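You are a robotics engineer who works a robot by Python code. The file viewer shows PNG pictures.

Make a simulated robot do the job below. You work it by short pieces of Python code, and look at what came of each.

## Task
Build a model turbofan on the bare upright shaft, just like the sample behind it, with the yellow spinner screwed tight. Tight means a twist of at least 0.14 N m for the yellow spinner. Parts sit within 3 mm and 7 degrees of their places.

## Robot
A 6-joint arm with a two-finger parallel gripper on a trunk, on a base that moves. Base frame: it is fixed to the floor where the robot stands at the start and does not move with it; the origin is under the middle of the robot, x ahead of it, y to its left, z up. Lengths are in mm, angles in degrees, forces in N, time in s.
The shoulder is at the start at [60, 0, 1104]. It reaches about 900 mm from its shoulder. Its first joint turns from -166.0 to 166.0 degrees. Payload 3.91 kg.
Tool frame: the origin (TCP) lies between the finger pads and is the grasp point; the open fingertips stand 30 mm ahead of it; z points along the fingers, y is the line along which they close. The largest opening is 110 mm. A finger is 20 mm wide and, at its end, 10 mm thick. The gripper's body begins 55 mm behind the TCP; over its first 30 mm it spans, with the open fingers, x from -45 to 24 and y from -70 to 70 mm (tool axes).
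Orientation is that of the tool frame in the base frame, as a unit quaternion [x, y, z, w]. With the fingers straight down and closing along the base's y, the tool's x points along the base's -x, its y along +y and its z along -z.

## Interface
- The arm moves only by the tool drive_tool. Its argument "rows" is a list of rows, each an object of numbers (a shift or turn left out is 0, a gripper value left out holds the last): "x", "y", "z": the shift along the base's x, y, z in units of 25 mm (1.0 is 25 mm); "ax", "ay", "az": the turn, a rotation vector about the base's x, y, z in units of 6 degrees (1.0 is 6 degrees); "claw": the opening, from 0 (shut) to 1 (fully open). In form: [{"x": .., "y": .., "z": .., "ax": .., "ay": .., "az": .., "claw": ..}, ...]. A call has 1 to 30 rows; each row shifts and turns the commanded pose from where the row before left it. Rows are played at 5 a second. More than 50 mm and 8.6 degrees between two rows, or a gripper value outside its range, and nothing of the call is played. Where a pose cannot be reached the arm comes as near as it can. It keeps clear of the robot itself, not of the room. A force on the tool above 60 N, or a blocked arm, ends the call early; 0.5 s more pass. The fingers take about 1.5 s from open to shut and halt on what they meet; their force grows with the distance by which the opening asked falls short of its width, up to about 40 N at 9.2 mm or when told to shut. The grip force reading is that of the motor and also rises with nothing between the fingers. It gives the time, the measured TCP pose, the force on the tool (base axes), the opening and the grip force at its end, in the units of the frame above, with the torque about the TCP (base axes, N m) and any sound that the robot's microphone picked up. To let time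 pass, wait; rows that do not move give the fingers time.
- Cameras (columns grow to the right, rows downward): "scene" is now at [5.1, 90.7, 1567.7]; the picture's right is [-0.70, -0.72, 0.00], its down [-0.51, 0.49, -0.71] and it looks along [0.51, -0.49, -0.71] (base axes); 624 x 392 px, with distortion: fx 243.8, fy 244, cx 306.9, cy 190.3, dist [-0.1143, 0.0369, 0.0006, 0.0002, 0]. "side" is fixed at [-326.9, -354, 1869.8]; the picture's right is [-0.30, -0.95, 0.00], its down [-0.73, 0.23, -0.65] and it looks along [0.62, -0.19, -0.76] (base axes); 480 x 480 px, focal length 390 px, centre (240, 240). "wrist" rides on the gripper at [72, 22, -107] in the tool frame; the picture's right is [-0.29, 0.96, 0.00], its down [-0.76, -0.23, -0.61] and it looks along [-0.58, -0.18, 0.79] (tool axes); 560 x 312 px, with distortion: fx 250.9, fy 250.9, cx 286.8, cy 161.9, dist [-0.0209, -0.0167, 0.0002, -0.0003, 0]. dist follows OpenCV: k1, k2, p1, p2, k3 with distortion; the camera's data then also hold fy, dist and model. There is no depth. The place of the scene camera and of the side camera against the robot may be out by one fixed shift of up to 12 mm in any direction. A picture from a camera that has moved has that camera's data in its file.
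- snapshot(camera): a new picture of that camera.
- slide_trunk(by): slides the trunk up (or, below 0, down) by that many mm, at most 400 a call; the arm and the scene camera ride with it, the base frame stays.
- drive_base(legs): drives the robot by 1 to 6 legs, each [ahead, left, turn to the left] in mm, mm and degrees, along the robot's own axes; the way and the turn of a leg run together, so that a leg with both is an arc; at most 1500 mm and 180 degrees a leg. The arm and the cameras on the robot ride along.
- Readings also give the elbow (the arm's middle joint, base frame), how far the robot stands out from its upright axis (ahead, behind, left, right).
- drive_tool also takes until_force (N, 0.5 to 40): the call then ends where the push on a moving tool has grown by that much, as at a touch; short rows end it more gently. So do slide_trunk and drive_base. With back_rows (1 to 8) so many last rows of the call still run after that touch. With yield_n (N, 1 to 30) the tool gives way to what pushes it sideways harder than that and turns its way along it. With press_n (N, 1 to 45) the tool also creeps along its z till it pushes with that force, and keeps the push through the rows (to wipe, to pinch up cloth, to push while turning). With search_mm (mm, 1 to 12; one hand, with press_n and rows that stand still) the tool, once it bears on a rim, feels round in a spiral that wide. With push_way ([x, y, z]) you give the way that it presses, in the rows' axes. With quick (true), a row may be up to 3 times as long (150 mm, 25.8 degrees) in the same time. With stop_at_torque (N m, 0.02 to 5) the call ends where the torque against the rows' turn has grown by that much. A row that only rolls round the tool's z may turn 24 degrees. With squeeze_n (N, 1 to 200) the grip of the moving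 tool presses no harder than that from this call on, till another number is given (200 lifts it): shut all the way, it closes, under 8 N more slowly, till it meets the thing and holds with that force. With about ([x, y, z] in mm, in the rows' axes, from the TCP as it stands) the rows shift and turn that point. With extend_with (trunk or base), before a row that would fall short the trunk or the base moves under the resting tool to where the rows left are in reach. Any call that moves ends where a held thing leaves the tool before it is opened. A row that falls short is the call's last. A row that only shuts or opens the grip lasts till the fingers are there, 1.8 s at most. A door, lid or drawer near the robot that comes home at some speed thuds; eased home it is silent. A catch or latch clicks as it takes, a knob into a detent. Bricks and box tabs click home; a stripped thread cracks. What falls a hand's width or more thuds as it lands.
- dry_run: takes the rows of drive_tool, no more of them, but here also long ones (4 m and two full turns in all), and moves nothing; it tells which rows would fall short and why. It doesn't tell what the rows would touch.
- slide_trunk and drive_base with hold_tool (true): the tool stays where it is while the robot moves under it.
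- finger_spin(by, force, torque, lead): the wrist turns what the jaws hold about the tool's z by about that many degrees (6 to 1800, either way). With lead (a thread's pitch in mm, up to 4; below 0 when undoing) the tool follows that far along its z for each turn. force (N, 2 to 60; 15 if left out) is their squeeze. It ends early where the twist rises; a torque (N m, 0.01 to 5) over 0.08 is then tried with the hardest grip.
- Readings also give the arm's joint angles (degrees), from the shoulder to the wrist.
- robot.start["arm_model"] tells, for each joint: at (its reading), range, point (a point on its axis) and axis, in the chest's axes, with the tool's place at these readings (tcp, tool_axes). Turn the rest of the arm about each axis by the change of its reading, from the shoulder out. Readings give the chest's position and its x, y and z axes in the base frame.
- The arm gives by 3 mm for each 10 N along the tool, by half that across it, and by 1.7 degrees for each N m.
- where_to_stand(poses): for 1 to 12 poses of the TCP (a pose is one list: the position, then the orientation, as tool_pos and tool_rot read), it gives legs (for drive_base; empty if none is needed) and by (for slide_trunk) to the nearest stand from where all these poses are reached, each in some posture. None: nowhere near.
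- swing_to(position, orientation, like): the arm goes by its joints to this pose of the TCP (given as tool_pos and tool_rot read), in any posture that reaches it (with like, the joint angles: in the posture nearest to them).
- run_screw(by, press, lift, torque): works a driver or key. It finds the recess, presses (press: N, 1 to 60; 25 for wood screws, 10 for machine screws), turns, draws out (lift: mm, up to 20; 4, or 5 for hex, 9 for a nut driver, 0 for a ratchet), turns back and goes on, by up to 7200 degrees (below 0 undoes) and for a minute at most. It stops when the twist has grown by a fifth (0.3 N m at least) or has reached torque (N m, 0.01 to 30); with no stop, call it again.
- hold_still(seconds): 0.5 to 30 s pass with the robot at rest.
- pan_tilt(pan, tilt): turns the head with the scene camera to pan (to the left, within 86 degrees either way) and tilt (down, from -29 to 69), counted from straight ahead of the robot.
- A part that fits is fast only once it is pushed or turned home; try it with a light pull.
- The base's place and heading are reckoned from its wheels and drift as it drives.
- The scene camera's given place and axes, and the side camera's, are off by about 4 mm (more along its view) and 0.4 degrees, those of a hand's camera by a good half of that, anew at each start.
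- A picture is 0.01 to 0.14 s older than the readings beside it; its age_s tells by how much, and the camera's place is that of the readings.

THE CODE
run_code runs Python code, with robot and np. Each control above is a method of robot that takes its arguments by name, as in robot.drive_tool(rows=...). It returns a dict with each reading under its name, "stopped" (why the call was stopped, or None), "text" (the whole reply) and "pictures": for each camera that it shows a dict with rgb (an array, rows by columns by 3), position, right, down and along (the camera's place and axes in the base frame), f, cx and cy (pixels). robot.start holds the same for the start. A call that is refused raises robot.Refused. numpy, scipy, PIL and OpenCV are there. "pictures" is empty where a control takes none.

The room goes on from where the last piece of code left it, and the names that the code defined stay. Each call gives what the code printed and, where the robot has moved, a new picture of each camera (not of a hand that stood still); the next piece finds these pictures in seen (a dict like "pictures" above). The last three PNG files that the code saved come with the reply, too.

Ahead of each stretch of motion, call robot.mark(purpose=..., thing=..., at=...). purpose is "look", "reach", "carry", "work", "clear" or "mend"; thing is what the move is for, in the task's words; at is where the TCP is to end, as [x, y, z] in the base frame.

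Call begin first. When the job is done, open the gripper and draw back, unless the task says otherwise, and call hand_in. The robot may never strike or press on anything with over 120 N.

Request:
begin()

```text
The code runs in /workdir/runs/start0.
clock: 0.0
tool_pos: [309.5, 164.5, 1274.7]
tool_rot: [0.0, 1.0, 0.0, 0.0]
ft_force: [-0.2, 0.2, 0.5]
torque: [0.02, 0.04, -0.01]
opening: 109.9
grasp_force: 0.0
joint angles: [-33.4, -1.4, 0.0, 84.0, 0.0, 97.5, 33.4]
elbow: [25.7, -23.6, 1465.9]
trunk travel left (down, up): [-544.0, 46.0]
robot x, y, heading: [1.5, -1.6, -0.0]
stands out: [362.0, 296.0, 296.0, 296.0]
chest position: [-0.6, 0.6, 1104.4]
chest axes: [[1.0, 0.0, 0.0], [0.0, 1.0, -0.0006], [0.0, 0.0006, 1.0]]
head pan, tilt: [-44.1, 45.0]
at 0 s; pictures: scene, wrist, side
```

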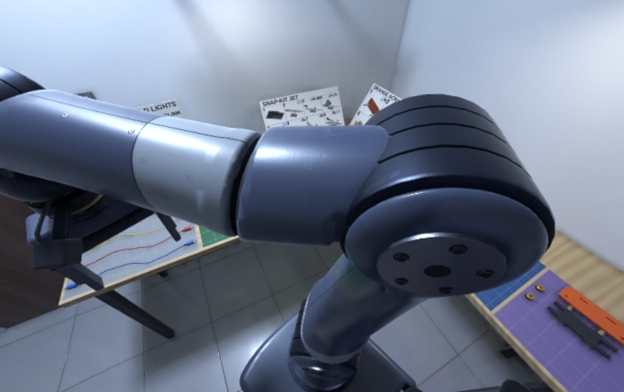

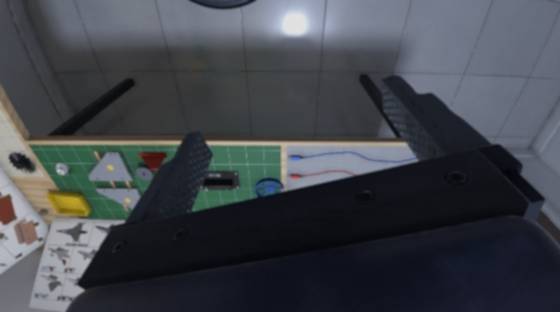

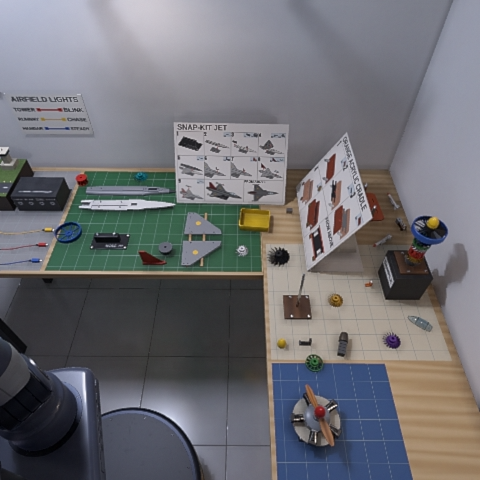

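```python
import numpy as np, cv2
from PIL import Image
s=robot.start
for k,v in s.items():
    if k not in ('pictures',): print(k, v)
for n,p in s['pictures'].items():
    print(n,{k:(v if k!='rgb' else v.shape) for k,v in p.items()})
def crop(p,x0,y0,x1,y1,sc,name):
    rgb=p['rgb'] if isinstance(p,dict) else p
    im=Image.fromarray(np.asarray(rgb).astype(np.uint8)).crop((x0,y0,x1,y1))
    im=im.resize((int(im.width*sc),int(im.height*sc)),Image.BICUBIC); im.save(name)
crop(s['pictures']['side'],240,180,480,400,5,'a.png')
```

```text
stopped None
text clock: 0.0
tool_pos: [309.5, 164.5, 1274.7]
tool_rot: [0.0, 1.0, 0.0, 0.0]
ft_force: [-0.2, 0.2, 0.5]
torque: [0.02, 0.04, -0.01]
opening: 109.9
grasp_force: 0.0
joint angles: [-33.4, -1.4, 0.0, 84.0, 0.0, 97.5, 33.4]
elbow: [25.7, -23.6, 1465.9]
trunk travel left (down, up): [-544.0, 46.0]
robot x, y, heading: [1.5, -1.6, -0.0]
stands out: [362.0, 296.0, 296.0, 296.0]
chest position: [-0.6, 0.6, 1104.4]
chest axes: [[1.0, 0.0, 0.0], [0.0, 1.0, -0.0006], [0.0, 0.0006, 1.0]]
head pan, tilt: [-44.1, 45.0]
clock 0.0
tool_pos [309.5, 164.5, 1274.7]
tool_rot [0.0, 1.0, 0.0, 0.0]
ft_force [-0.2, 0.2, 0.5]
torque [0.02, 0.04, -0.01]
opening 109.9
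grasp_force 0.0
joint angles [-33.4, -1.4, 0.0, 84.0, 0.0, 97.5, 33.4]
elbow [25.7, -23.6, 1465.9]
trunk travel left (down, up) [-544.0, 46.0]
robot x, y, heading [1.5, -1.6, -0.0]
stands out [362.0, 296.0, 296.0, 296.0]
chest position [-0.6, 0.6, 1104.4]
chest axes [[1.0, 0.0, 0.0], [0.0, 1.0, -0.0006], [0.0, 0.0006, 1.0]]
head pan, tilt [-44.1, 45.0]
arm_model {'at': [-33.38, -1.42, 0.0, 83.96, 0.0, 97.46, 33.38], 'range': [[-164.0, 164.0], [-84.0, 118.0], [0.0, 0.0], [2.0, 152.0], [-164.0, 164.0], [-115.0, 115.0], [-172.0, 172.0]], 'point': [[60.0, -0.6, -165.5], [60.0, -0.7, 0.2], [57.7, -2.3, 109.3], [27.4, -22.4, 363.3], [119.7, 38.4, 347.5], [308.8, 163.0, 377.3], [308.8, 163.1, 307.3]], 'axis': [[0.0, 0.0006, -1.0], [-0.5502, 0.835, 0.0005], [0.0, 0.0, 0.0], [-0.5502, 0.835, 0.0005], [0.828, 0.5455, 0.1301], [-0.5502, 0.835, 0.0005], [0.0, 0.0006, -1.0]], 'slides': [False, False, False, False, False, False, False], 'tcp': [308.8, 163.1, 172.3], 'tool_axes': [[-1.0, -0.0001, 0.0], [-0.0001, 1.0, 0.0006], [0.0, 0.0006, -1.0]]}
scene {'position': array([   5.1,   90.7, 1567.7]), 'right': array([-6.963e-01, -7.177e-01,  5.000e-04]), 'down': array([-0.508 ,  0.4923, -0.7068]), 'along': array([ 0.5071, -0.4924, -0.7074]), 'f': 243.8, 'cx': 306.9, 'cy': 190.3, 'fy': 244.0, 'dist': array([-0.1143,  0.0369,  0.0006,  0.0002,  0.    ]), 'model': 'radial', 'age_s': 0.021, 'rgb': (392, 624, 3)}
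wrist {'position': array([ 237.6,  186.4, 1381.7]), 'right': array([0.2902, 0.957 , 0.    ]), 'down': array([ 0.7581, -0.2299,  0.6102]), 'along': array([ 0.584 , -0.177 , -0.7922]), 'f': 250.9, 'cx': 286.8, 'cy': 161.9, 'fy': 250.9, 'dist': array([-0.0209, -0.0167,  0.0002, -0.0003,  0.    ]), 'model': 'radial', 'age_s': 0.046, 'rgb': (312, 560, 3)}
side {'position': array([-326.9, -354. , 1869.8]), 'right': array([-0.2978, -0.9546,  0.    ]), 'down': array([-0.7279,  0.2271, -0.6469]), 'along': array([ 0.6176, -0.1927, -0.7625]), 'f': 389.8, 'cx': 240.0, 'cy': 240.0, 'age_s': 0.103, 'rgb': (480, 480, 3)}
at 0 s; pictures: a.png
```

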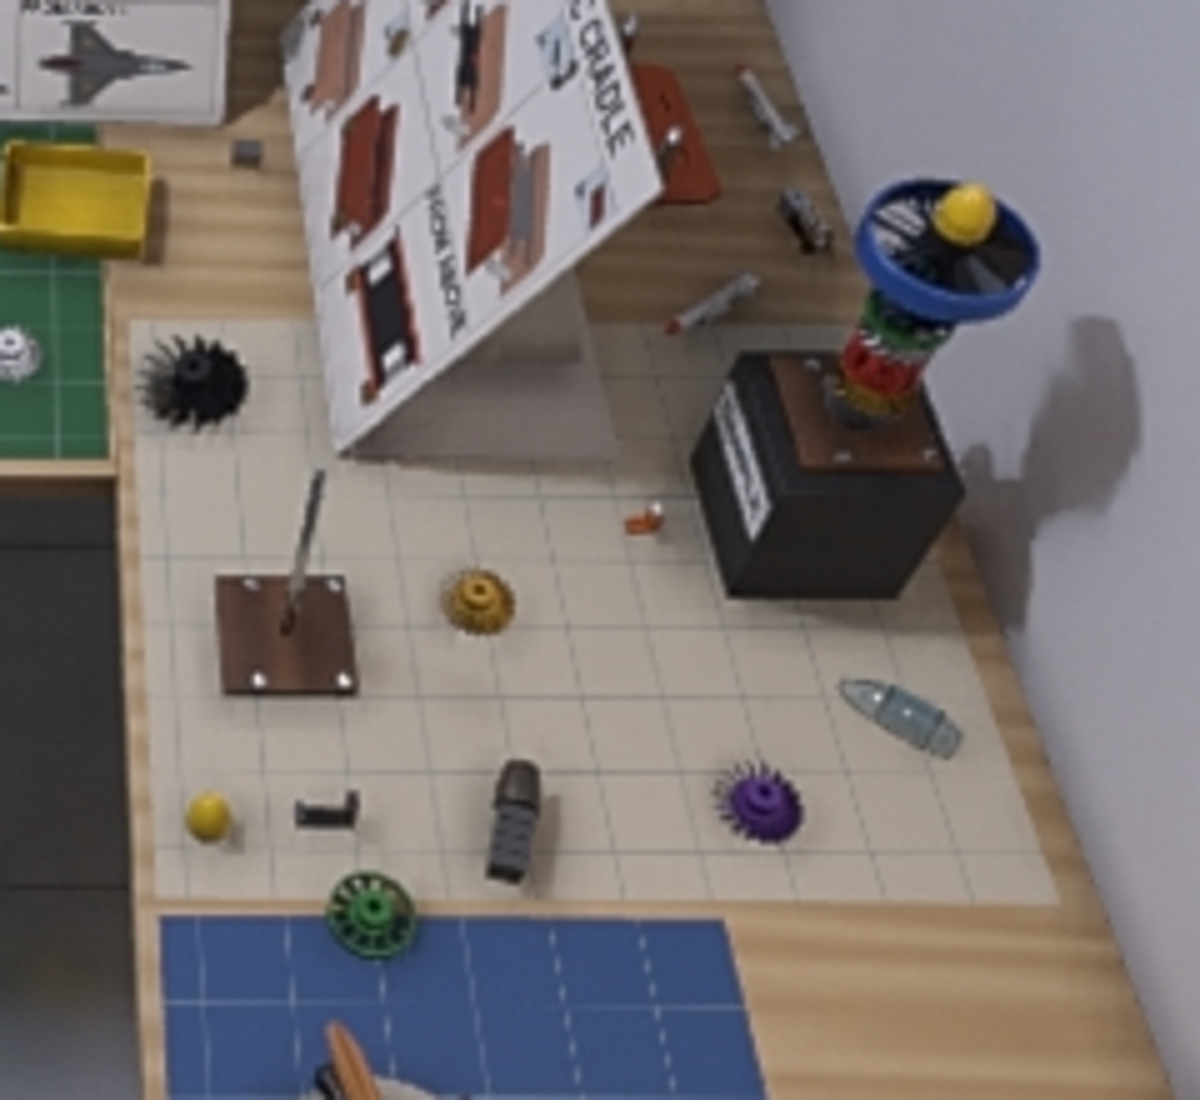

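```python
def avg(cam,n=8):
    ps=[robot.snapshot(camera=cam)['pictures'][cam] for i in range(n)]
    p=dict(ps[-1]); p['rgb']=np.mean([q['rgb'].astype(float) for q in ps],0).round().astype(np.uint8)
    return p
S0=avg('side',12)
crop(S0,0,140,260,290,5,'a.png')
crop(S0,370,200,460,310,10,'b.png')
crop(S0,0,0,480,480,2.5,'c.png')
print(robot.snapshot(camera='side')['text'])
```

```text
taken
at 0 s; pictures: a.png, b.png, c.png
```

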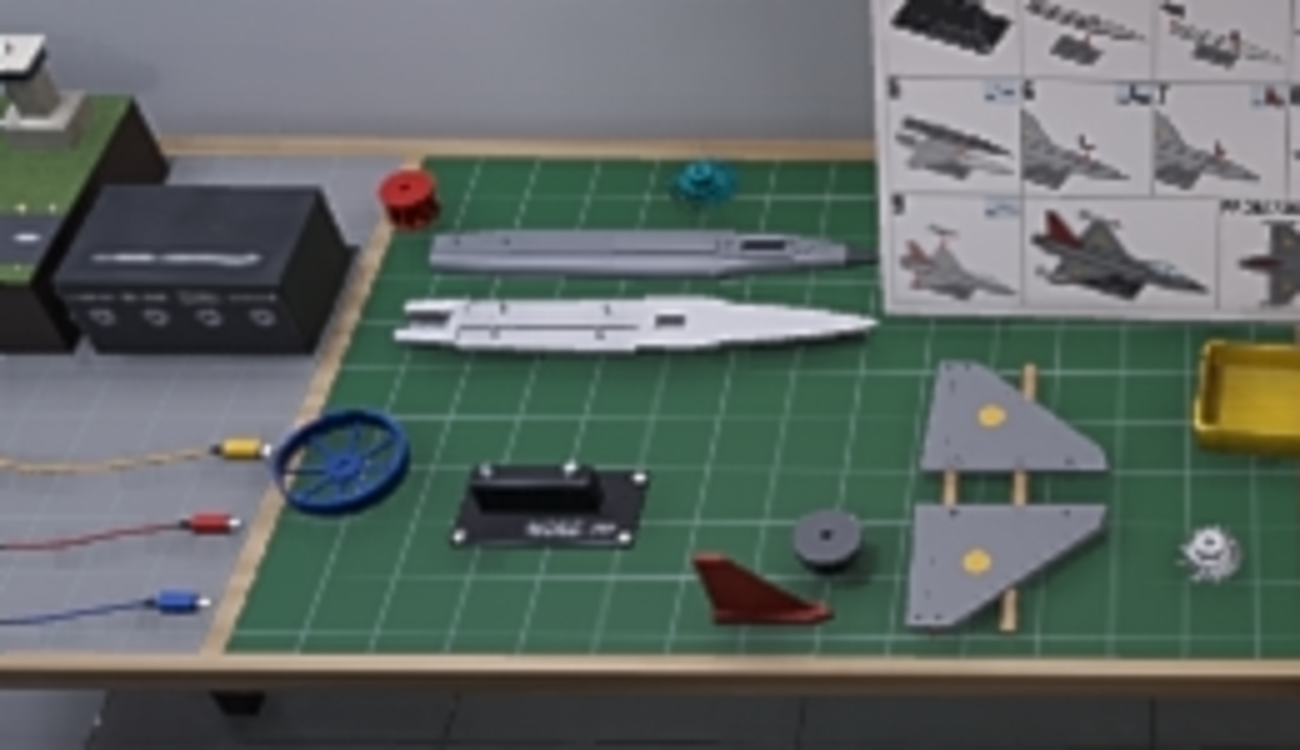

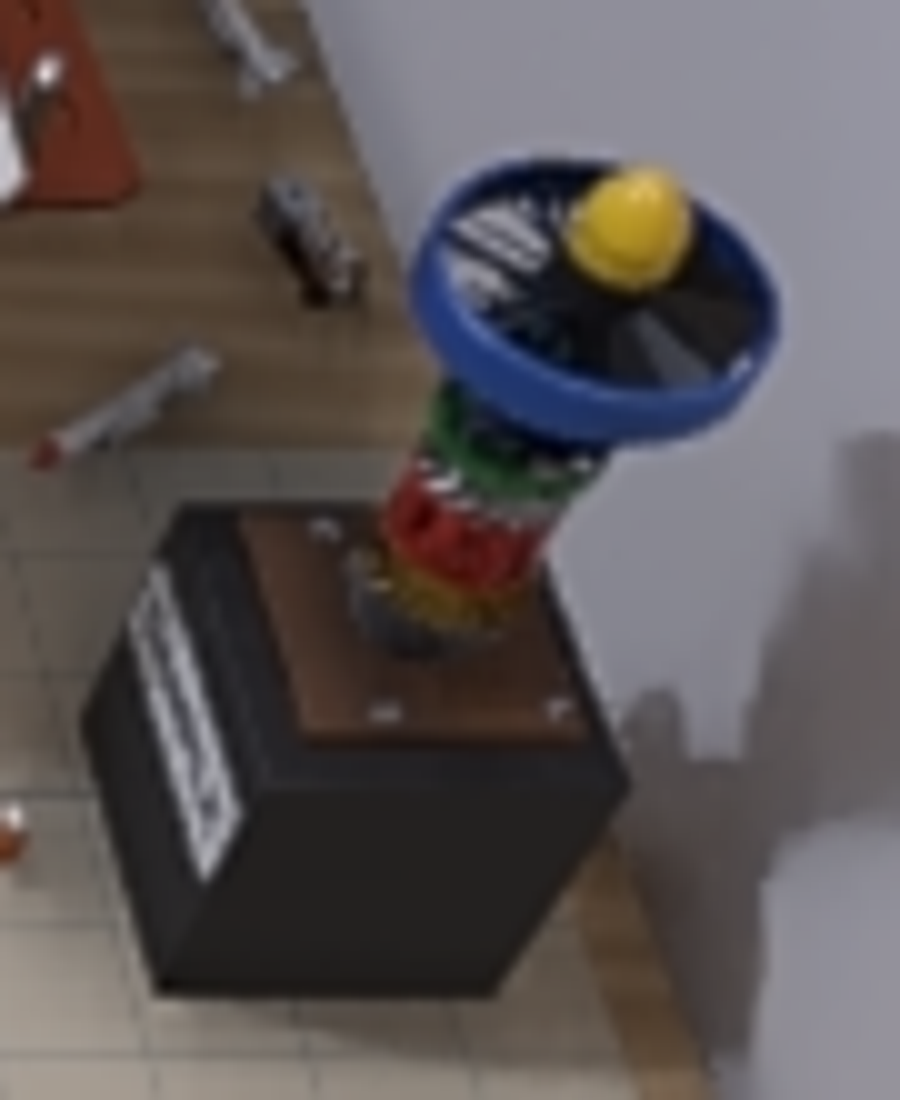

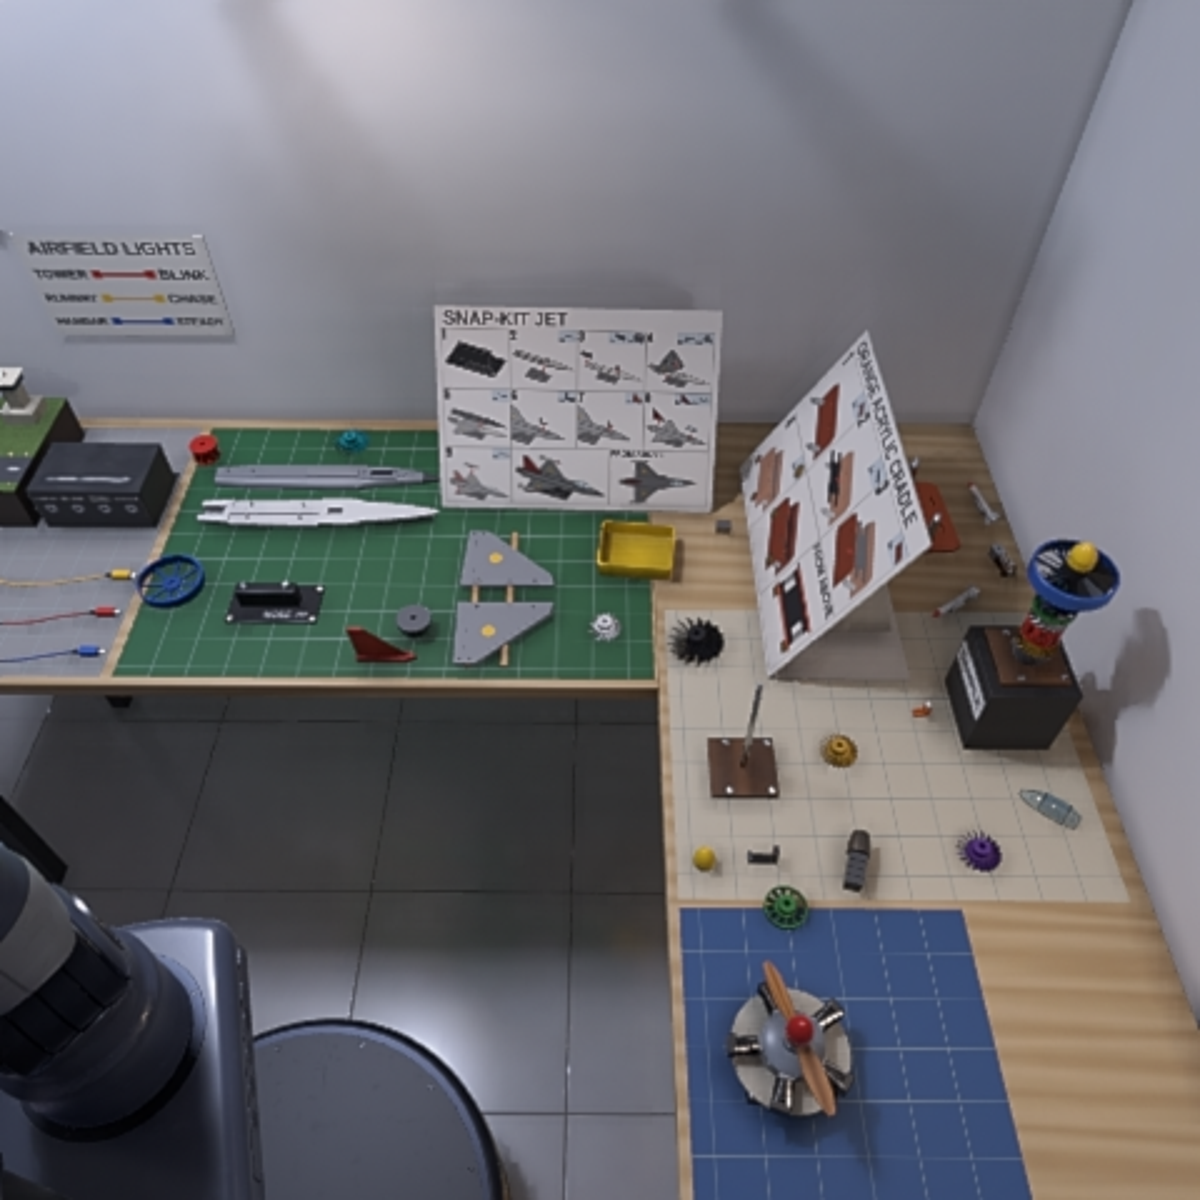

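```python
from scipy.spatial.transform import Rotation as Rot
np.set_printoptions(precision=1,suppress=True,linewidth=160)
def Kd(p):
    K=np.array([[p['f'],0,p['cx']],[0,p.get('fy',p['f']),p['cy']],[0,0,1.]])
    return K,np.array(p.get('dist',np.zeros(5)),float)
def Rc(p): return np.array([p['right'],p['down'],p['along']],float)
def ray(p,u,v):
    K,d=Kd(p)
    x=cv2.undistortPointsIter(np.array([[[u,v]]],float),K,d,None,None,(3,50,1e-9))[0,0]
    r=Rc(p).T@np.array([x[0],x[1],1]); return np.array(p['position'],float),r/np.linalg.norm(r)
def onz(p,u,v,z):
    o,r=ray(p,u,v); return o+r*(z-o[2])/r[2]
def proj(p,P):
    K,d=Kd(p); P=np.atleast_2d(np.array(P,float))
    c=(P-p['position'])@Rc(p).T
    return cv2.projectPoints(c,np.zeros(3),np.zeros(3),K,d)[0].reshape(-1,2)
def tri(obs):
    A=np.zeros((3,3));b=np.zeros(3);rs=[]
    for p,u,v in obs:
        o,r=ray(p,u,v);M=np.eye(3)-np.outer(r,r);A+=M;b+=M@o;rs.append((o,M))
    X=np.linalg.solve(A,b); return X,[round(float(np.linalg.norm(M@(X-o))),1) for o,M in rs]
W0=avg('wrist',10); C0=avg('scene',10)
crop(W0,0,120,320,240,4,'a.png')
crop(C0,440,230,624,392,5,'b.png')
for n,a,b in [('white',(62,169),(242,250)),('fan',(22,162),(279,256)),('blue',(268,187),(68,232)),('gray',(144,174),(165,248)),('dot',(110,168),(195,252.3))]:
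    try: print(n,tri([(W0,*a),(S0,*b)]))
    except Exception as e: print(e)
```

```text
white (array([ 493. , -617.2,  799. ]), [1.0, 1.0])
fan (array([ 432.2, -733.6,  794.9]), [0.8, 0.8])
blue (array([757.1, -33.8, 797. ]), [7.0, 7.0])
gray (array([ 573.2, -360.3,  814.7]), [1.9, 1.9])
dot (array([ 530.2, -456.8,  804.4]), [0.9, 0.9])
at 0 s; pictures: a.png, b.png
```

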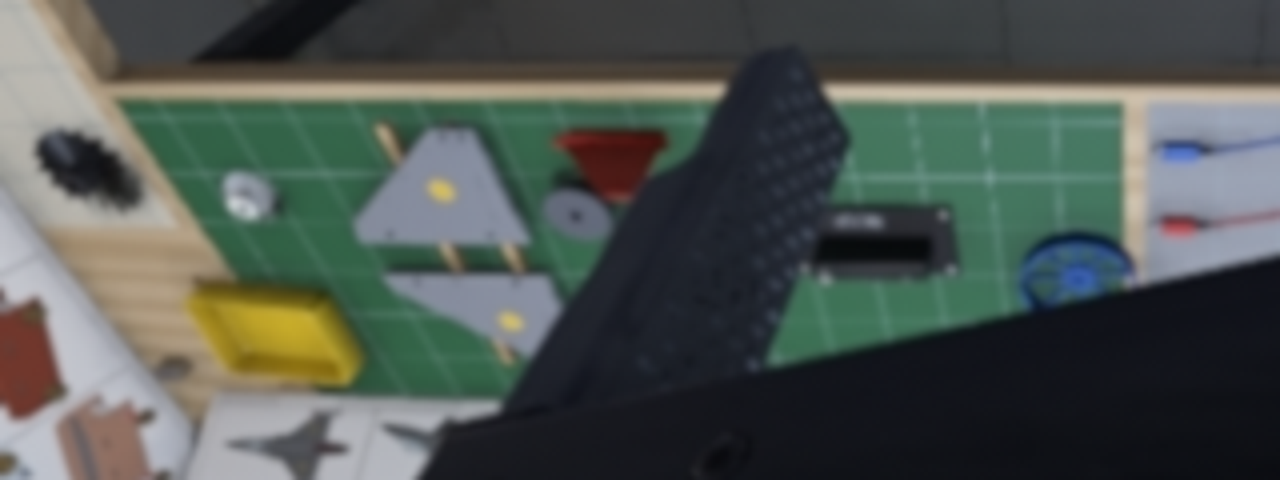

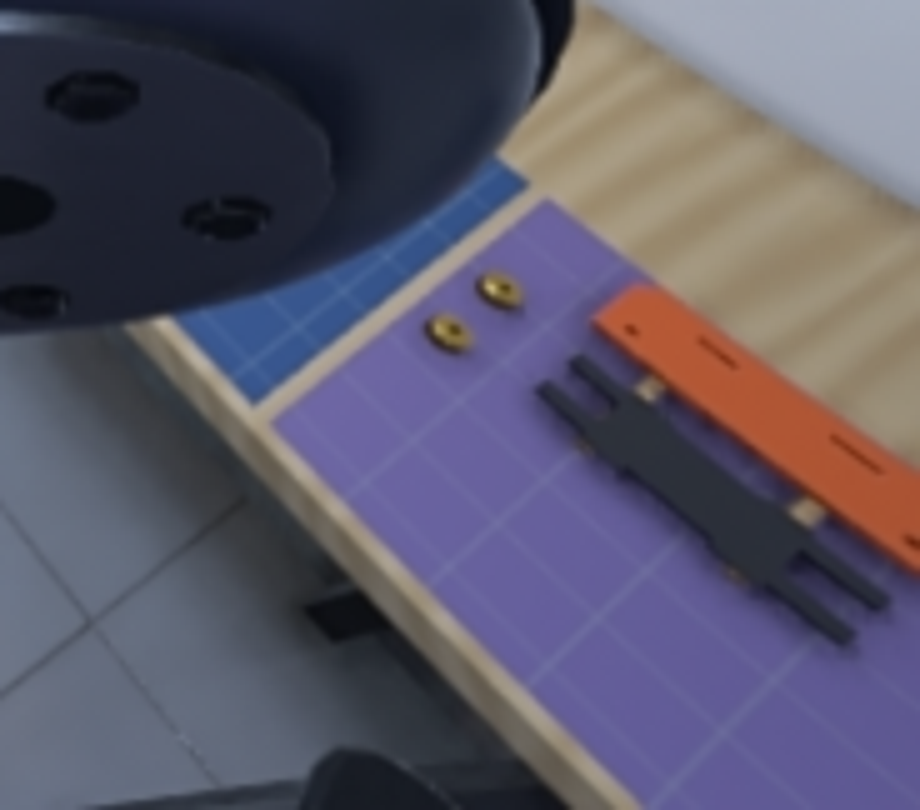

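```python
ZT=785
def ortho(p,x0,x1,y0,y1,z,sc,name,grid=100):
    # image: up = +x, left = +y
    xs=np.arange(x1,x0,-1/sc); ys=np.arange(y1,y0,-1/sc)
    X,Y=np.meshgrid(xs,ys,indexing='ij')
    uv=proj(p,np.c_[X.ravel(),Y.ravel(),np.full(X.size,z)]).astype(np.float32)
    im=cv2.remap(np.ascontiguousarray(p['rgb']),uv[:,0].reshape(X.shape),uv[:,1].reshape(X.shape),cv2.INTER_CUBIC)
    if grid:
        for x in np.arange(np.ceil(x0/grid)*grid,x1,grid):
            r=int((x1-x)*sc); cv2.line(im,(0,r),(12,r),(255,255,0),1); cv2.putText(im,str(int(x)),(14,r+4),0,0.4,(255,255,0),1)
            for y in np.arange(np.ceil(y0/grid)*grid,y1,grid):
                c=int((y1-y)*sc); cv2.drawMarker(im,(c,r),(255,255,0),0,6,1)
        for y in np.arange(np.ceil(y0/grid)*grid,y1,grid):
            c=int((y1-y)*sc); cv2.putText(im,str(int(y)),(c-15,12),0,0.4,(255,255,0),1)
    if name: Image.fromarray(im).save(name)
    return im
ortho(S0,-400,1300,-1400,400,ZT,0.7,'a.png')
P={}
for n,uv,h in [('gray',(165.5,247),30),('gold',(335.7,298.3),18),('red',(81.5,177.5),28),('white',(242,248.5),18),('green',(315,361),18),('teal',(140.5,175),18),('purple',(393,338.6),18),('blue',(68.5,232.5),15),('fan',(279,253.5),25),('spinner',(281.8,343.4),15),('shaft',(297.5,306),8)]:
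    P[n]=onz(S0,*uv,ZT+h); print(n,P[n])
for n,uv in [('corner',(263.5,275)),('edgeL',(0,276)),('edgeR',(274,479)),('boxFL',(385.6,299.4)),('boxFR',(419.5,299.6)),('boxBL',(378.3,272.5)),('posterF',(307.5,271)),('posterB',(296,190))]:
    print(n,onz(S0,*uv,ZT))
# shaft top
for z in range(900,1060,20): print(z,proj(S0,[*P['shaft'][:2],z]))
```

```text
gray [ 574.4 -362.4  815. ]
gold [ 213.9 -842.   803. ]
red [1045.3  -98.9  813. ]
white [ 497.6 -618.6  803. ]
green [  43.4 -692.7  803. ]
teal [1001.2 -332.7  803. ]
purple [  37.8 -941.4  803. ]
blue [760.8 -36.  800. ]
fan [ 432.7 -732.5  810. ]
spinner [ 122.7 -622.9  800. ]
shaft [ 229.3 -718.3  793. ]
corner [ 379.4 -657.9  785. ]
edgeL [641.1 194.9 785. ]
edgeR [-190.9 -482.   785. ]
boxFL [  171.3 -1002.4   785. ]
boxFR [  138.  -1106.5   785. ]
boxBL [  272.7 -1034.9   785. ]
posterF [ 350.3 -807.1  785. ]
posterB [ 739.8 -927.1  785. ]
900 [[301.6 287.2]]
920 [[302.4 283.4]]
940 [[303.3 279.5]]
960 [[304.1 275.5]]
980 [[305.  271.4]]
1000 [[305.9 267.2]]
1020 [[306.9 262.8]]
1040 [[307.9 258.3]]
at 0 s; pictures: a.png
```

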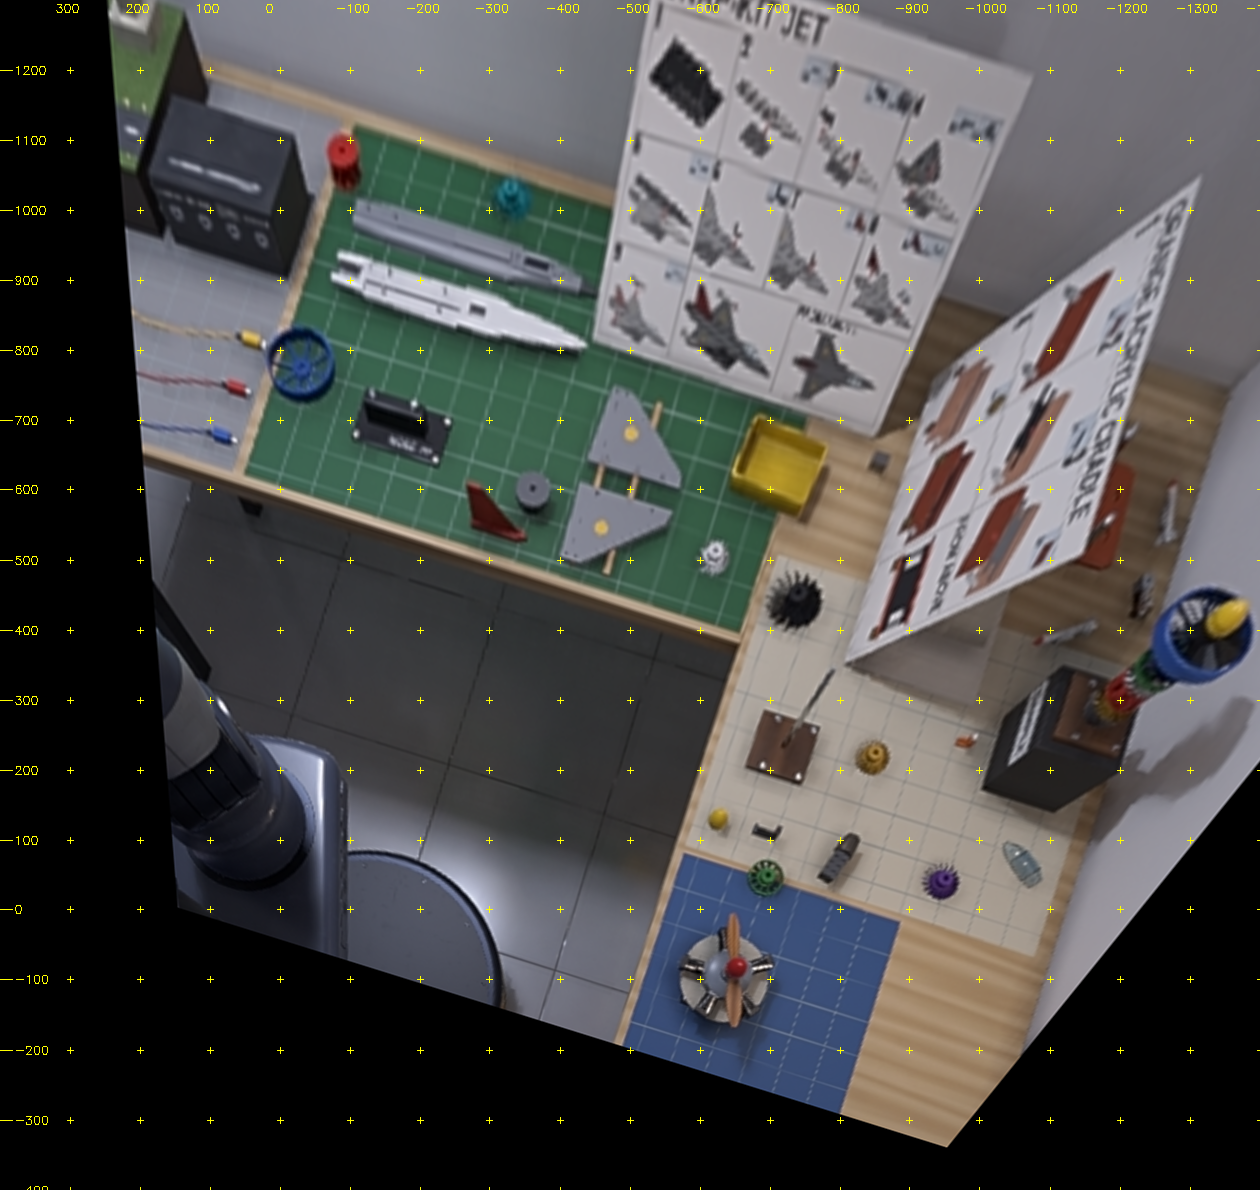

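```python
ps=[robot.snapshot(camera='side')['pictures']['side']['rgb'].astype(float) for i in range(30)]
print(np.std(ps,0).mean())
m=np.mean(ps,0)
g=(255*(m/255)**0.5).clip(0,255).astype(np.uint8)
im=Image.fromarray(g).crop((400,228,445,272)).resize((900,880),Image.NEAREST); im.save('a.png')
crop(g,395,210,480,320,8,'b.png')
for v in range(240,249): print(v,[tuple(m[v,u].astype(int).tolist()) for u in range(416,430,2)])
for uv in [(130,82),(365,78)]: print('leg',onz(W0,*uv,0))
print('leg',onz(C0,170,335,0), onz(S0,48,281,0), onz(C0,504,355,0))
crop(C0,200,230,460,392,4,'c.png')
```

```text
0.7466203005527899
240 [(22, 37, 40), (26, 39, 67), (38, 54, 100), (34, 55, 106), (32, 52, 105), (31, 51, 104), (31, 51, 102)]
241 [(20, 33, 32), (24, 31, 52), (27, 38, 73), (38, 56, 101), (34, 53, 103), (33, 52, 102), (32, 50, 99)]
242 [(27, 38, 38), (32, 35, 51), (12, 19, 41), (19, 32, 65), (39, 55, 97), (36, 54, 100), (34, 51, 97)]
243 [(32, 47, 41), (13, 20, 27), (13, 19, 30), (0, 8, 27), (16, 26, 56), (35, 48, 85), (38, 52, 91)]
244 [(28, 49, 35), (11, 23, 20), (26, 33, 37), (8, 14, 22), (0, 3, 21), (5, 12, 35), (12, 21, 47)]
245 [(32, 57, 38), (11, 28, 17), (17, 28, 23), (3, 9, 10), (18, 17, 26), (4, 6, 17), (39, 43, 56)]
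246 [(43, 65, 47), (27, 50, 31), (16, 32, 19), (15, 22, 18), (50, 51, 52), (36, 38, 40), (104, 107, 112)]
247 [(60, 75, 63), (45, 68, 47), (26, 46, 28), (33, 47, 35), (68, 75, 69), (46, 54, 48), (59, 64, 64)]
248 [(49, 55, 50), (49, 66, 50), (38, 57, 38), (38, 56, 39), (36, 49, 37), (40, 52, 42), (70, 77, 77)]
leg [ 453.9 -804.3    0. ]
leg [819.5 463.9   0. ]
leg [823.6 431.    0. ] [1221.4  324.5    0. ] [-611.1 -884.3    0. ]
at 0 s; pictures: a.png, b.png, c.png
```

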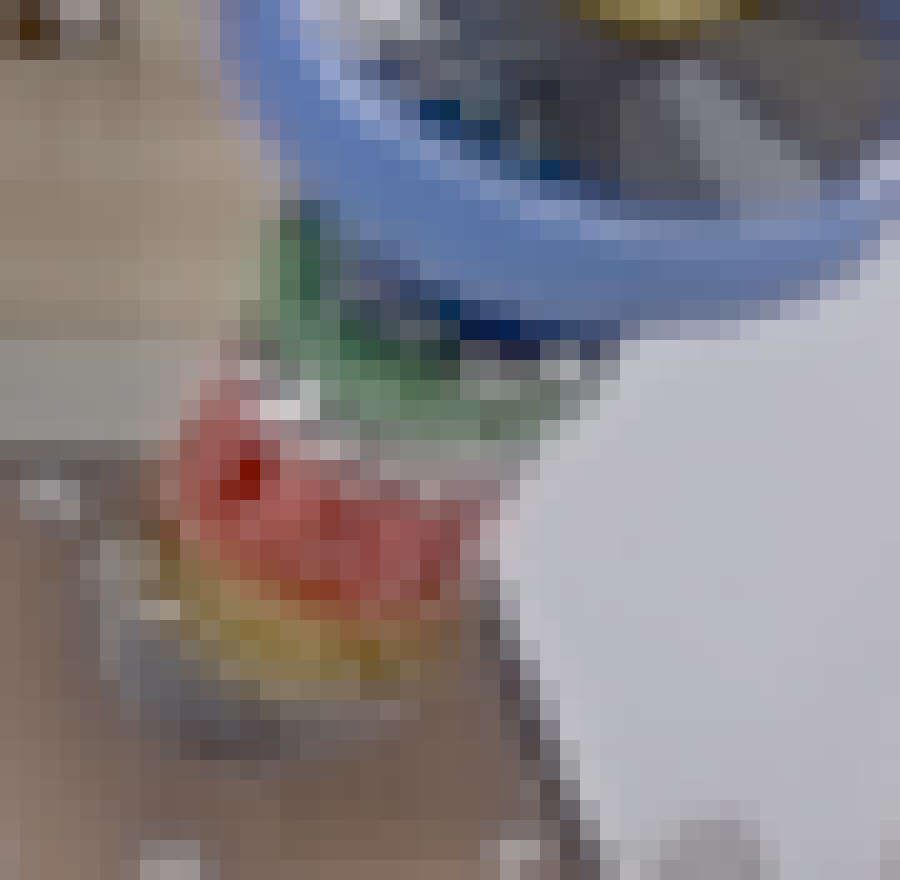

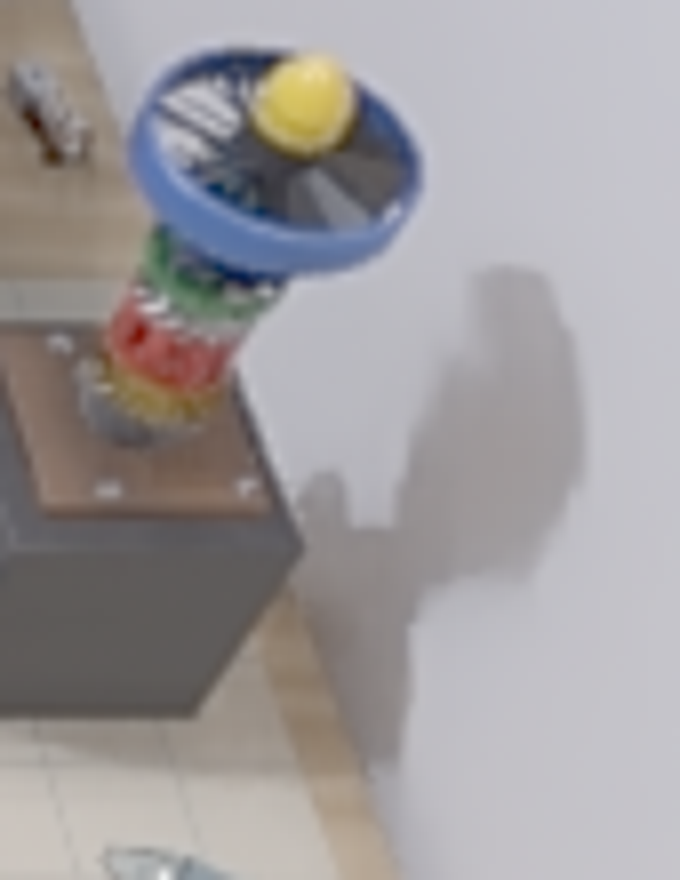

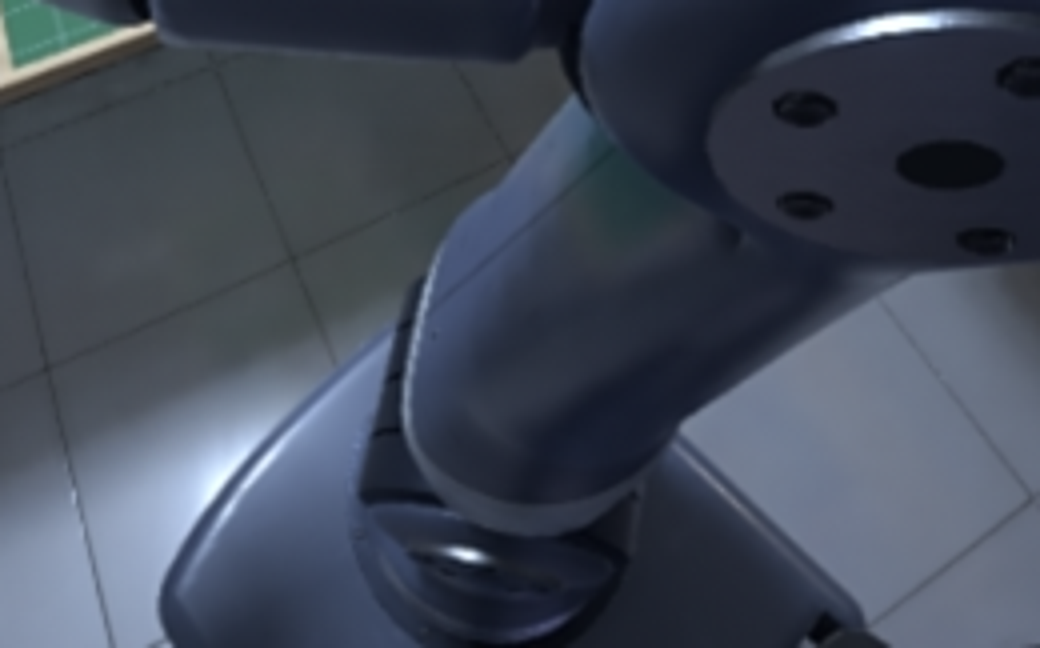

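```python
from scipy.optimize import least_squares
AM=s['arm_model']; IDX=[0,1,3,4,5,6]
q_at=np.array(AM['at'])[IDX]; q_rng=np.array(AM['range'])[IDX]
j_pt=np.array(AM['point'])[IDX]; j_ax=np.array(AM['axis'])[IDX]; j_ax/=np.linalg.norm(j_ax,axis=1)[:,None]
def fk(q,chest=(0,0,1104.4),hd=0,full=False):
    R=Rot.from_euler('z',hd,degrees=True).as_matrix(); t=np.array(chest,float); pts=[]
    for i in range(6):
        pts.append(R@j_pt[i]+t)
        Ri=Rot.from_rotvec(j_ax[i]*np.radians(q[i]-q_at[i])).as_matrix()
        t=t+R@(j_pt[i]-Ri@j_pt[i]); R=R@Ri
    p=R@np.array(AM['tcp'])+t; Rt=R@np.array(AM['tool_axes']).T
    return (p,Rt,pts) if full else (p,Rt)
def ik(p,R,q0,chest,hd):
    def f(q):
        a,b=fk(q,chest,hd); return np.r_[a-p,200*Rot.from_matrix(b@R.T).as_rotvec(),1e-3*(q-q0)]
    r=least_squares(f,np.array(q0,float),method='lm'); return r.x,np.linalg.norm(r.fun[:6])
RA=-17.05
def room(u,v,z=0):
    a=np.radians(RA); return np.array([u*np.cos(a)-v*np.sin(a),u*np.sin(a)+v*np.cos(a),z])
def toroom(p):
    a=np.radians(RA); return np.array([p[0]*np.cos(a)+p[1]*np.sin(a),-p[0]*np.sin(a)+p[1]*np.cos(a),p[2]])
def ori(az,tilt):
    # fingers lean by tilt toward base azimuth az; camera (tool +x) on top / toward az
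    a,t=np.radians([az,tilt]); h=np.array([np.cos(a),np.sin(a),0]); up=np.array([0,0,1.])
    z=h*np.sin(t)-up*np.cos(t); x=h*np.cos(t)+up*np.sin(t); return np.c_[x,np.cross(z,x),z]
B=room(250,-90,1104.4); HD=-45
print(B)
q=q_at.copy(); q[5]=100
for n,az,t,z in [('gray',55,10,900),('gray',55,48,805),('shaft',-40,48,1000),('shaft',-40,48,815),('gold',-15,45,795),('shaft',-40,45,1000),('red',55,45,1000),('red',55,45,800),('shaft',-40,45,1000),('white',0,30,795),('green',-55,30,795),('purple',-50,30,795),('teal',40,30,795),('blue',70,30,795),('fan',-10,30,800),('shaft',-40,30,1000),('spinner',-40,0,795),('shaft',-40,0,970)]:
    R=ori(az+RA,t); p=np.r_[P[n][:2],z]-R[:,2]*20
    q,e=ik(p,R,q,B,HD); print(n,az,t,q,round(e,1))
crop(C0,0,150,220,320,5,'a.png')
for z in (800,850,900,940):
    print(z,onz(C0,414,380,z),onz(C0,370,340,z),onz(C0,241,382,z),onz(C0,290,316,z),onz(S0,97,382,z),onz(S0,100,470,z),onz(S0,70,368,z))
```

```text
[ 212.6 -159.3 1104.4]
gray 55 10 [-12.5  35.1 111.9  18.5  31.   93.8] 0.0
gray 55 48 [  9.4  63.7 109.4  81.5  48.6   9.1] 0.0
shaft -40 48 [ 62.2  35.6 101.7  79.7  35.4  63.8] 0.0
shaft -40 48 [ 62.2  63.6  97.4 112.3  38.   23.8] 0.0
gold -15 45 [62.5 79.4 52.4 59.2 52.8 64.8] 0.0
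shaft -40 45 [ 61.3  35.  100.4  72.7  34.1  71.2] 0.0
red 55 45 [-45.5  72.7  26.5  35.2  48.2 126.4] 0.0
red 55 45 [-45.5  93.5  18.6  44.   38.3 114.4] 0.0
shaft -40 45 [  61.3 -221.2  599.9  398.9 -238.6 -196.6] 0.0
white 0 30 [  25.6 -199.5  604.   386.1 -245.9 -218.2] 0.0
green -55 30 [  77.7 -205.6  614.   384.2 -250.3 -217.9] 0.0
purple -50 30 [  67.3 -248.6  695.2  381.8 -287.4 -228. ] 0.0
teal 40 30 [ 150.2  249.8 -338.3  199.4   68.3 -221.6] 0.0
blue 70 30 [ 125.1  213.7 -271.5  200.2   98.8 -215.8] 0.0
fan -10 30 [ 215.8  219.3 -280.   204.1   99.6 -225.5] 0.0
shaft -40 30 [ 236.6  238.1 -267.3  205.5  125.7 -204.9] 0.0
spinner -40 0 [ 242.4  216.3 -269.2  180.   127.1 -230.4] 0.0
shaft -40 0 [ 227.8  245.  -286.4  180.   138.6 -215.8] 0.0
800 [-141.7 -157.3  800. ] [  -0.4 -154.2  800. ] [171.1 167.1 800. ] [208.9 -37.  800. ] [167.9 -96.5 800. ] [-51.  -88.3 800. ] [231.  -26.8 800. ]
850 [-132.1 -141.1  850. ] [  -0.  -138.3  850. ] [160.3 162.1 850. ] [195.7 -28.6 850. ] [ 144.8 -108.6  850. ] [ -63.9 -100.7  850. ] [205.  -42.1 850. ]
900 [-122.6 -125.   900. ] [   0.3 -122.3  900. ] [149.5 157.2 900. ] [182.4 -20.3 900. ] [ 121.7 -120.6  900. ] [ -76.8 -113.2  900. ] [178.9 -57.4 900. ]
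940 [-114.9 -112.1  940. ] [   0.6 -109.6  940. ] [140.8 153.2 940. ] [171.8 -13.7 940. ] [ 103.2 -130.2  940. ] [ -87.1 -123.1  940. ] [158.  -69.6 940. ]
at 0 s; pictures: a.png
```

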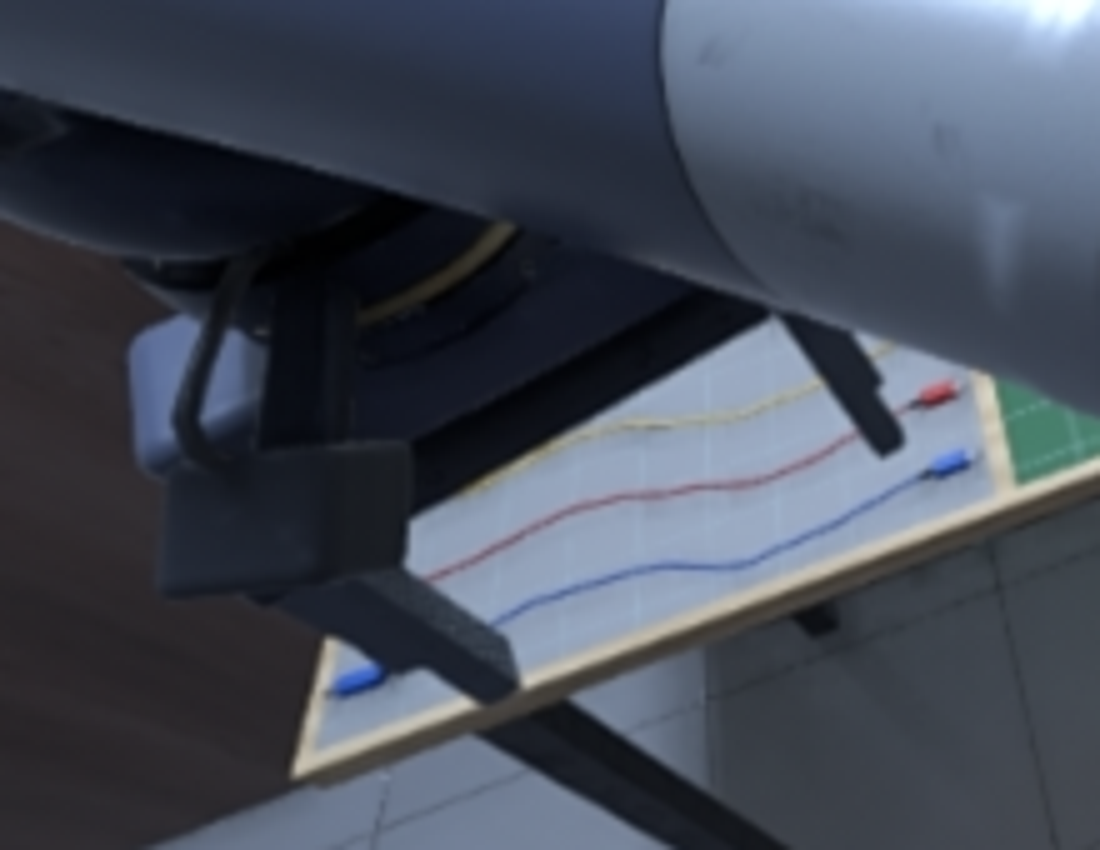

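```python
def ik(p,R,q0,chest,hd):
    q0=np.clip(np.array(q0,float),q_rng[:,0]+.1,q_rng[:,1]-.1)
    def f(q):
        a,b=fk(q,chest,hd); return np.r_[a-p,200*Rot.from_matrix(b@R.T).as_rotvec(),1e-3*(q-q0)]
    r=least_squares(f,q0,bounds=(q_rng[:,0],q_rng[:,1])); return r.x,np.linalg.norm(r.fun[:6])
for B in (room(275,-100,1104.4),room(285,-120,1104.4)):
  print(B)
  for n,az,t,z in [('gray',55,48,805),('shaft',-40,48,1000),('shaft',-40,48,815),('gold',-15,45,795),('red',55,45,1000),('red',55,45,800),('white',0,30,795),('green',-55,30,795),('purple',-55,30,795),('teal',40,30,795),('blue',70,30,795),('fan',-10,30,800),('shaft',-40,30,1000),('spinner',-40,0,795),('shaft',-40,0,970)]:
    R=ori(az+RA,t); p=np.r_[P[n][:2],z]-R[:,2]*20
    q,e=ik(p,R,[20,60,80,50,40,80],B,HD); print(n,az,t,q,round(e,1))
```

```text
[ 233.6 -176.2 1104.4]
gray 55 48 [ 10.8  63.7 113.8  84.   48.2   3.3] 0.0
shaft -40 48 [ 65.9  34.7 103.5  78.7  37.7  61.7] 0.0
shaft -40 48 [ 65.9  63.3  99.2 109.8  39.6  22.4] 0.0
gold -15 45 [65.  78.3 55.2 59.3 53.6 61.8] 0.0
red 55 45 [-47.   67.9  36.1  37.1  43.4 124. ] 0.0
red 55 45 [-47.   88.5  29.8  49.7  33.  108.2] 0.0
white 0 30 [ 27.6  59.3 100.7  85.9  24.4  42.8] 0.0
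green -55 30 [81.  63.1 86.8 66.1 26.3 66.3] 0.0
purple -55 30 [ 68.9  91.2  17.6  25.5  50.8 125.4] 0.0
teal 40 30 [-30.8  83.9  34.   27.5  40.8 125.2] 0.0
blue 70 30 [-57.6  61.6  92.1  82.5  19.   61.6] 0.0
fan -10 30 [38.  63.3 84.4 61.4 28.1 69.7] 0.0
shaft -40 30 [ 59.9  33.   95.1  38.   36.9 104.3] 0.0
spinner -40 0 [ 65.7  57.3  92.7  -0.   29.9 126.3] 0.0
shaft -40 0 [ 50.3  43.1  77.3  -0.   59.6 141.8] 0.0
[ 237.3 -198.3 1104.4]
gray 55 48 [  8.9  64.1 117.1  89.2  47.9  -1.6] 0.0
shaft -40 48 [ 67.7  32.7 107.1  79.8  38.5  58.5] 0.0
shaft -40 48 [ 67.7  62.7 102.7 111.2  41.1  18.4] 0.0
gold -15 45 [66.2 76.3 60.7 61.  52.6 57.6] 0.0
red 55 45 [-49.   67.4  37.1  36.3  41.9 125.8] 0.0
red 55 45 [-49.   88.   31.   49.7  31.2 109.3] 0.0
white 0 30 [ 27.2  58.5 104.9  93.7  24.2  34.8] 0.0
green -55 30 [83.1 62.1 90.  69.3 26.3 60.7] 0.0
purple -55 30 [ 70.   86.4  28.2  28.2  46.1 120.7] 0.0
teal 40 30 [-32.6  82.3  37.6  27.8  38.3 126. ] 0.0
blue 70 30 [-60.6  61.7  91.7  83.9  17.8  62.9] 0.0
fan -10 30 [38.1 61.8 89.2 66.9 26.8 63.3] 0.0
shaft -40 30 [ 61.2  30.6  99.2  39.7  36.3 101.2] 0.0
spinner -40 0 [ 67.3  56.1  96.6  -0.   27.2 124.8] 0.0
shaft -40 0 [ 51.   40.4  82.2  -0.   57.4 141.1] 0.0
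at 0 s; pictures: none, as the robot has not moved
```

```python
robot.mark(purpose='reach',thing='grey exhaust nozzle (stand at the bench corner, in reach of all parts)',at=[572,-300,1275])
r=robot.drive_base(legs=[[301,-94,-45]])
print(r['text'])
```

```text
clock: 2.5
tool_pos: [575.3, -301.7, 1276.4]
tool_rot: [0.385, 0.923, -0.001, -0.001]
ft_force: [-1.1, 0.8, -0.1]
torque: [0.01, -0.02, 0.02]
opening: 109.9
grasp_force: 0.1
joint angles: [-33.4, -1.4, 0.0, 84.0, 0.0, 97.4, 33.4]
elbow: [242.6, -235.7, 1465.9]
trunk travel left (down, up): [-544.0, 46.0]
robot x, y, heading: [244.4, -203.7, -45.1]
stands out: [362.0, 296.0, 296.0, 296.0]
chest position: [240.7, -198.6, 1105.2]
chest axes: [[0.7042, -0.71, 0.0002], [0.71, 0.7042, -0.0008], [0.0004, 0.0007, 1.0]]
head pan, tilt: [-44.1, 45.0]
at 3 s; pictures: scene, wrist, side
```

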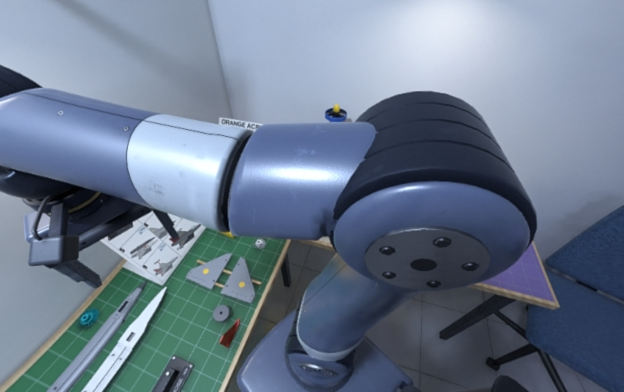

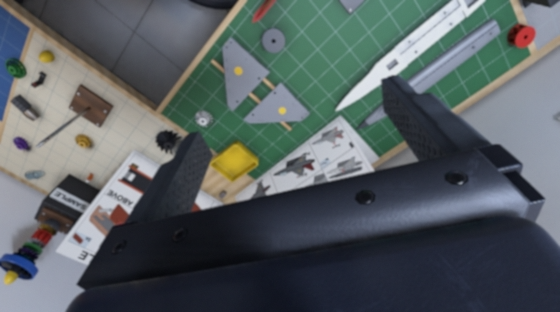

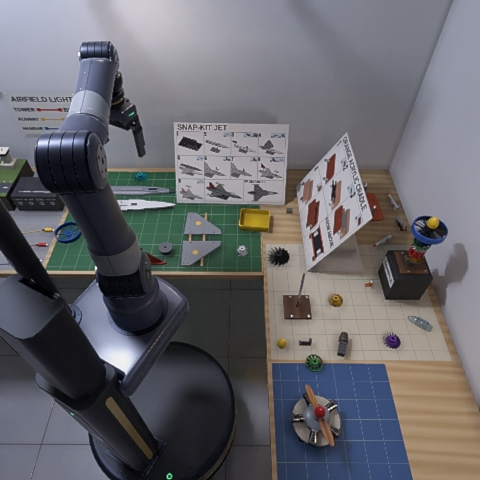

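```python
last=r
W1=avg('wrist',16); C1=avg('scene',10); S1=avg('side',6)
def gam(p,g=0.7):
    rgb=p['rgb'] if isinstance(p,dict) else p
    return (255*(rgb/255.)**g).astype(np.uint8)
crop(gam(W1),0,190,100,290,10,'a.png')
crop(W1,0,30,220,190,6,'b.png')
crop(C1,170,230,300,360,8,'c.png')
```

```text
at 3 s; pictures: a.png, b.png, c.png
```

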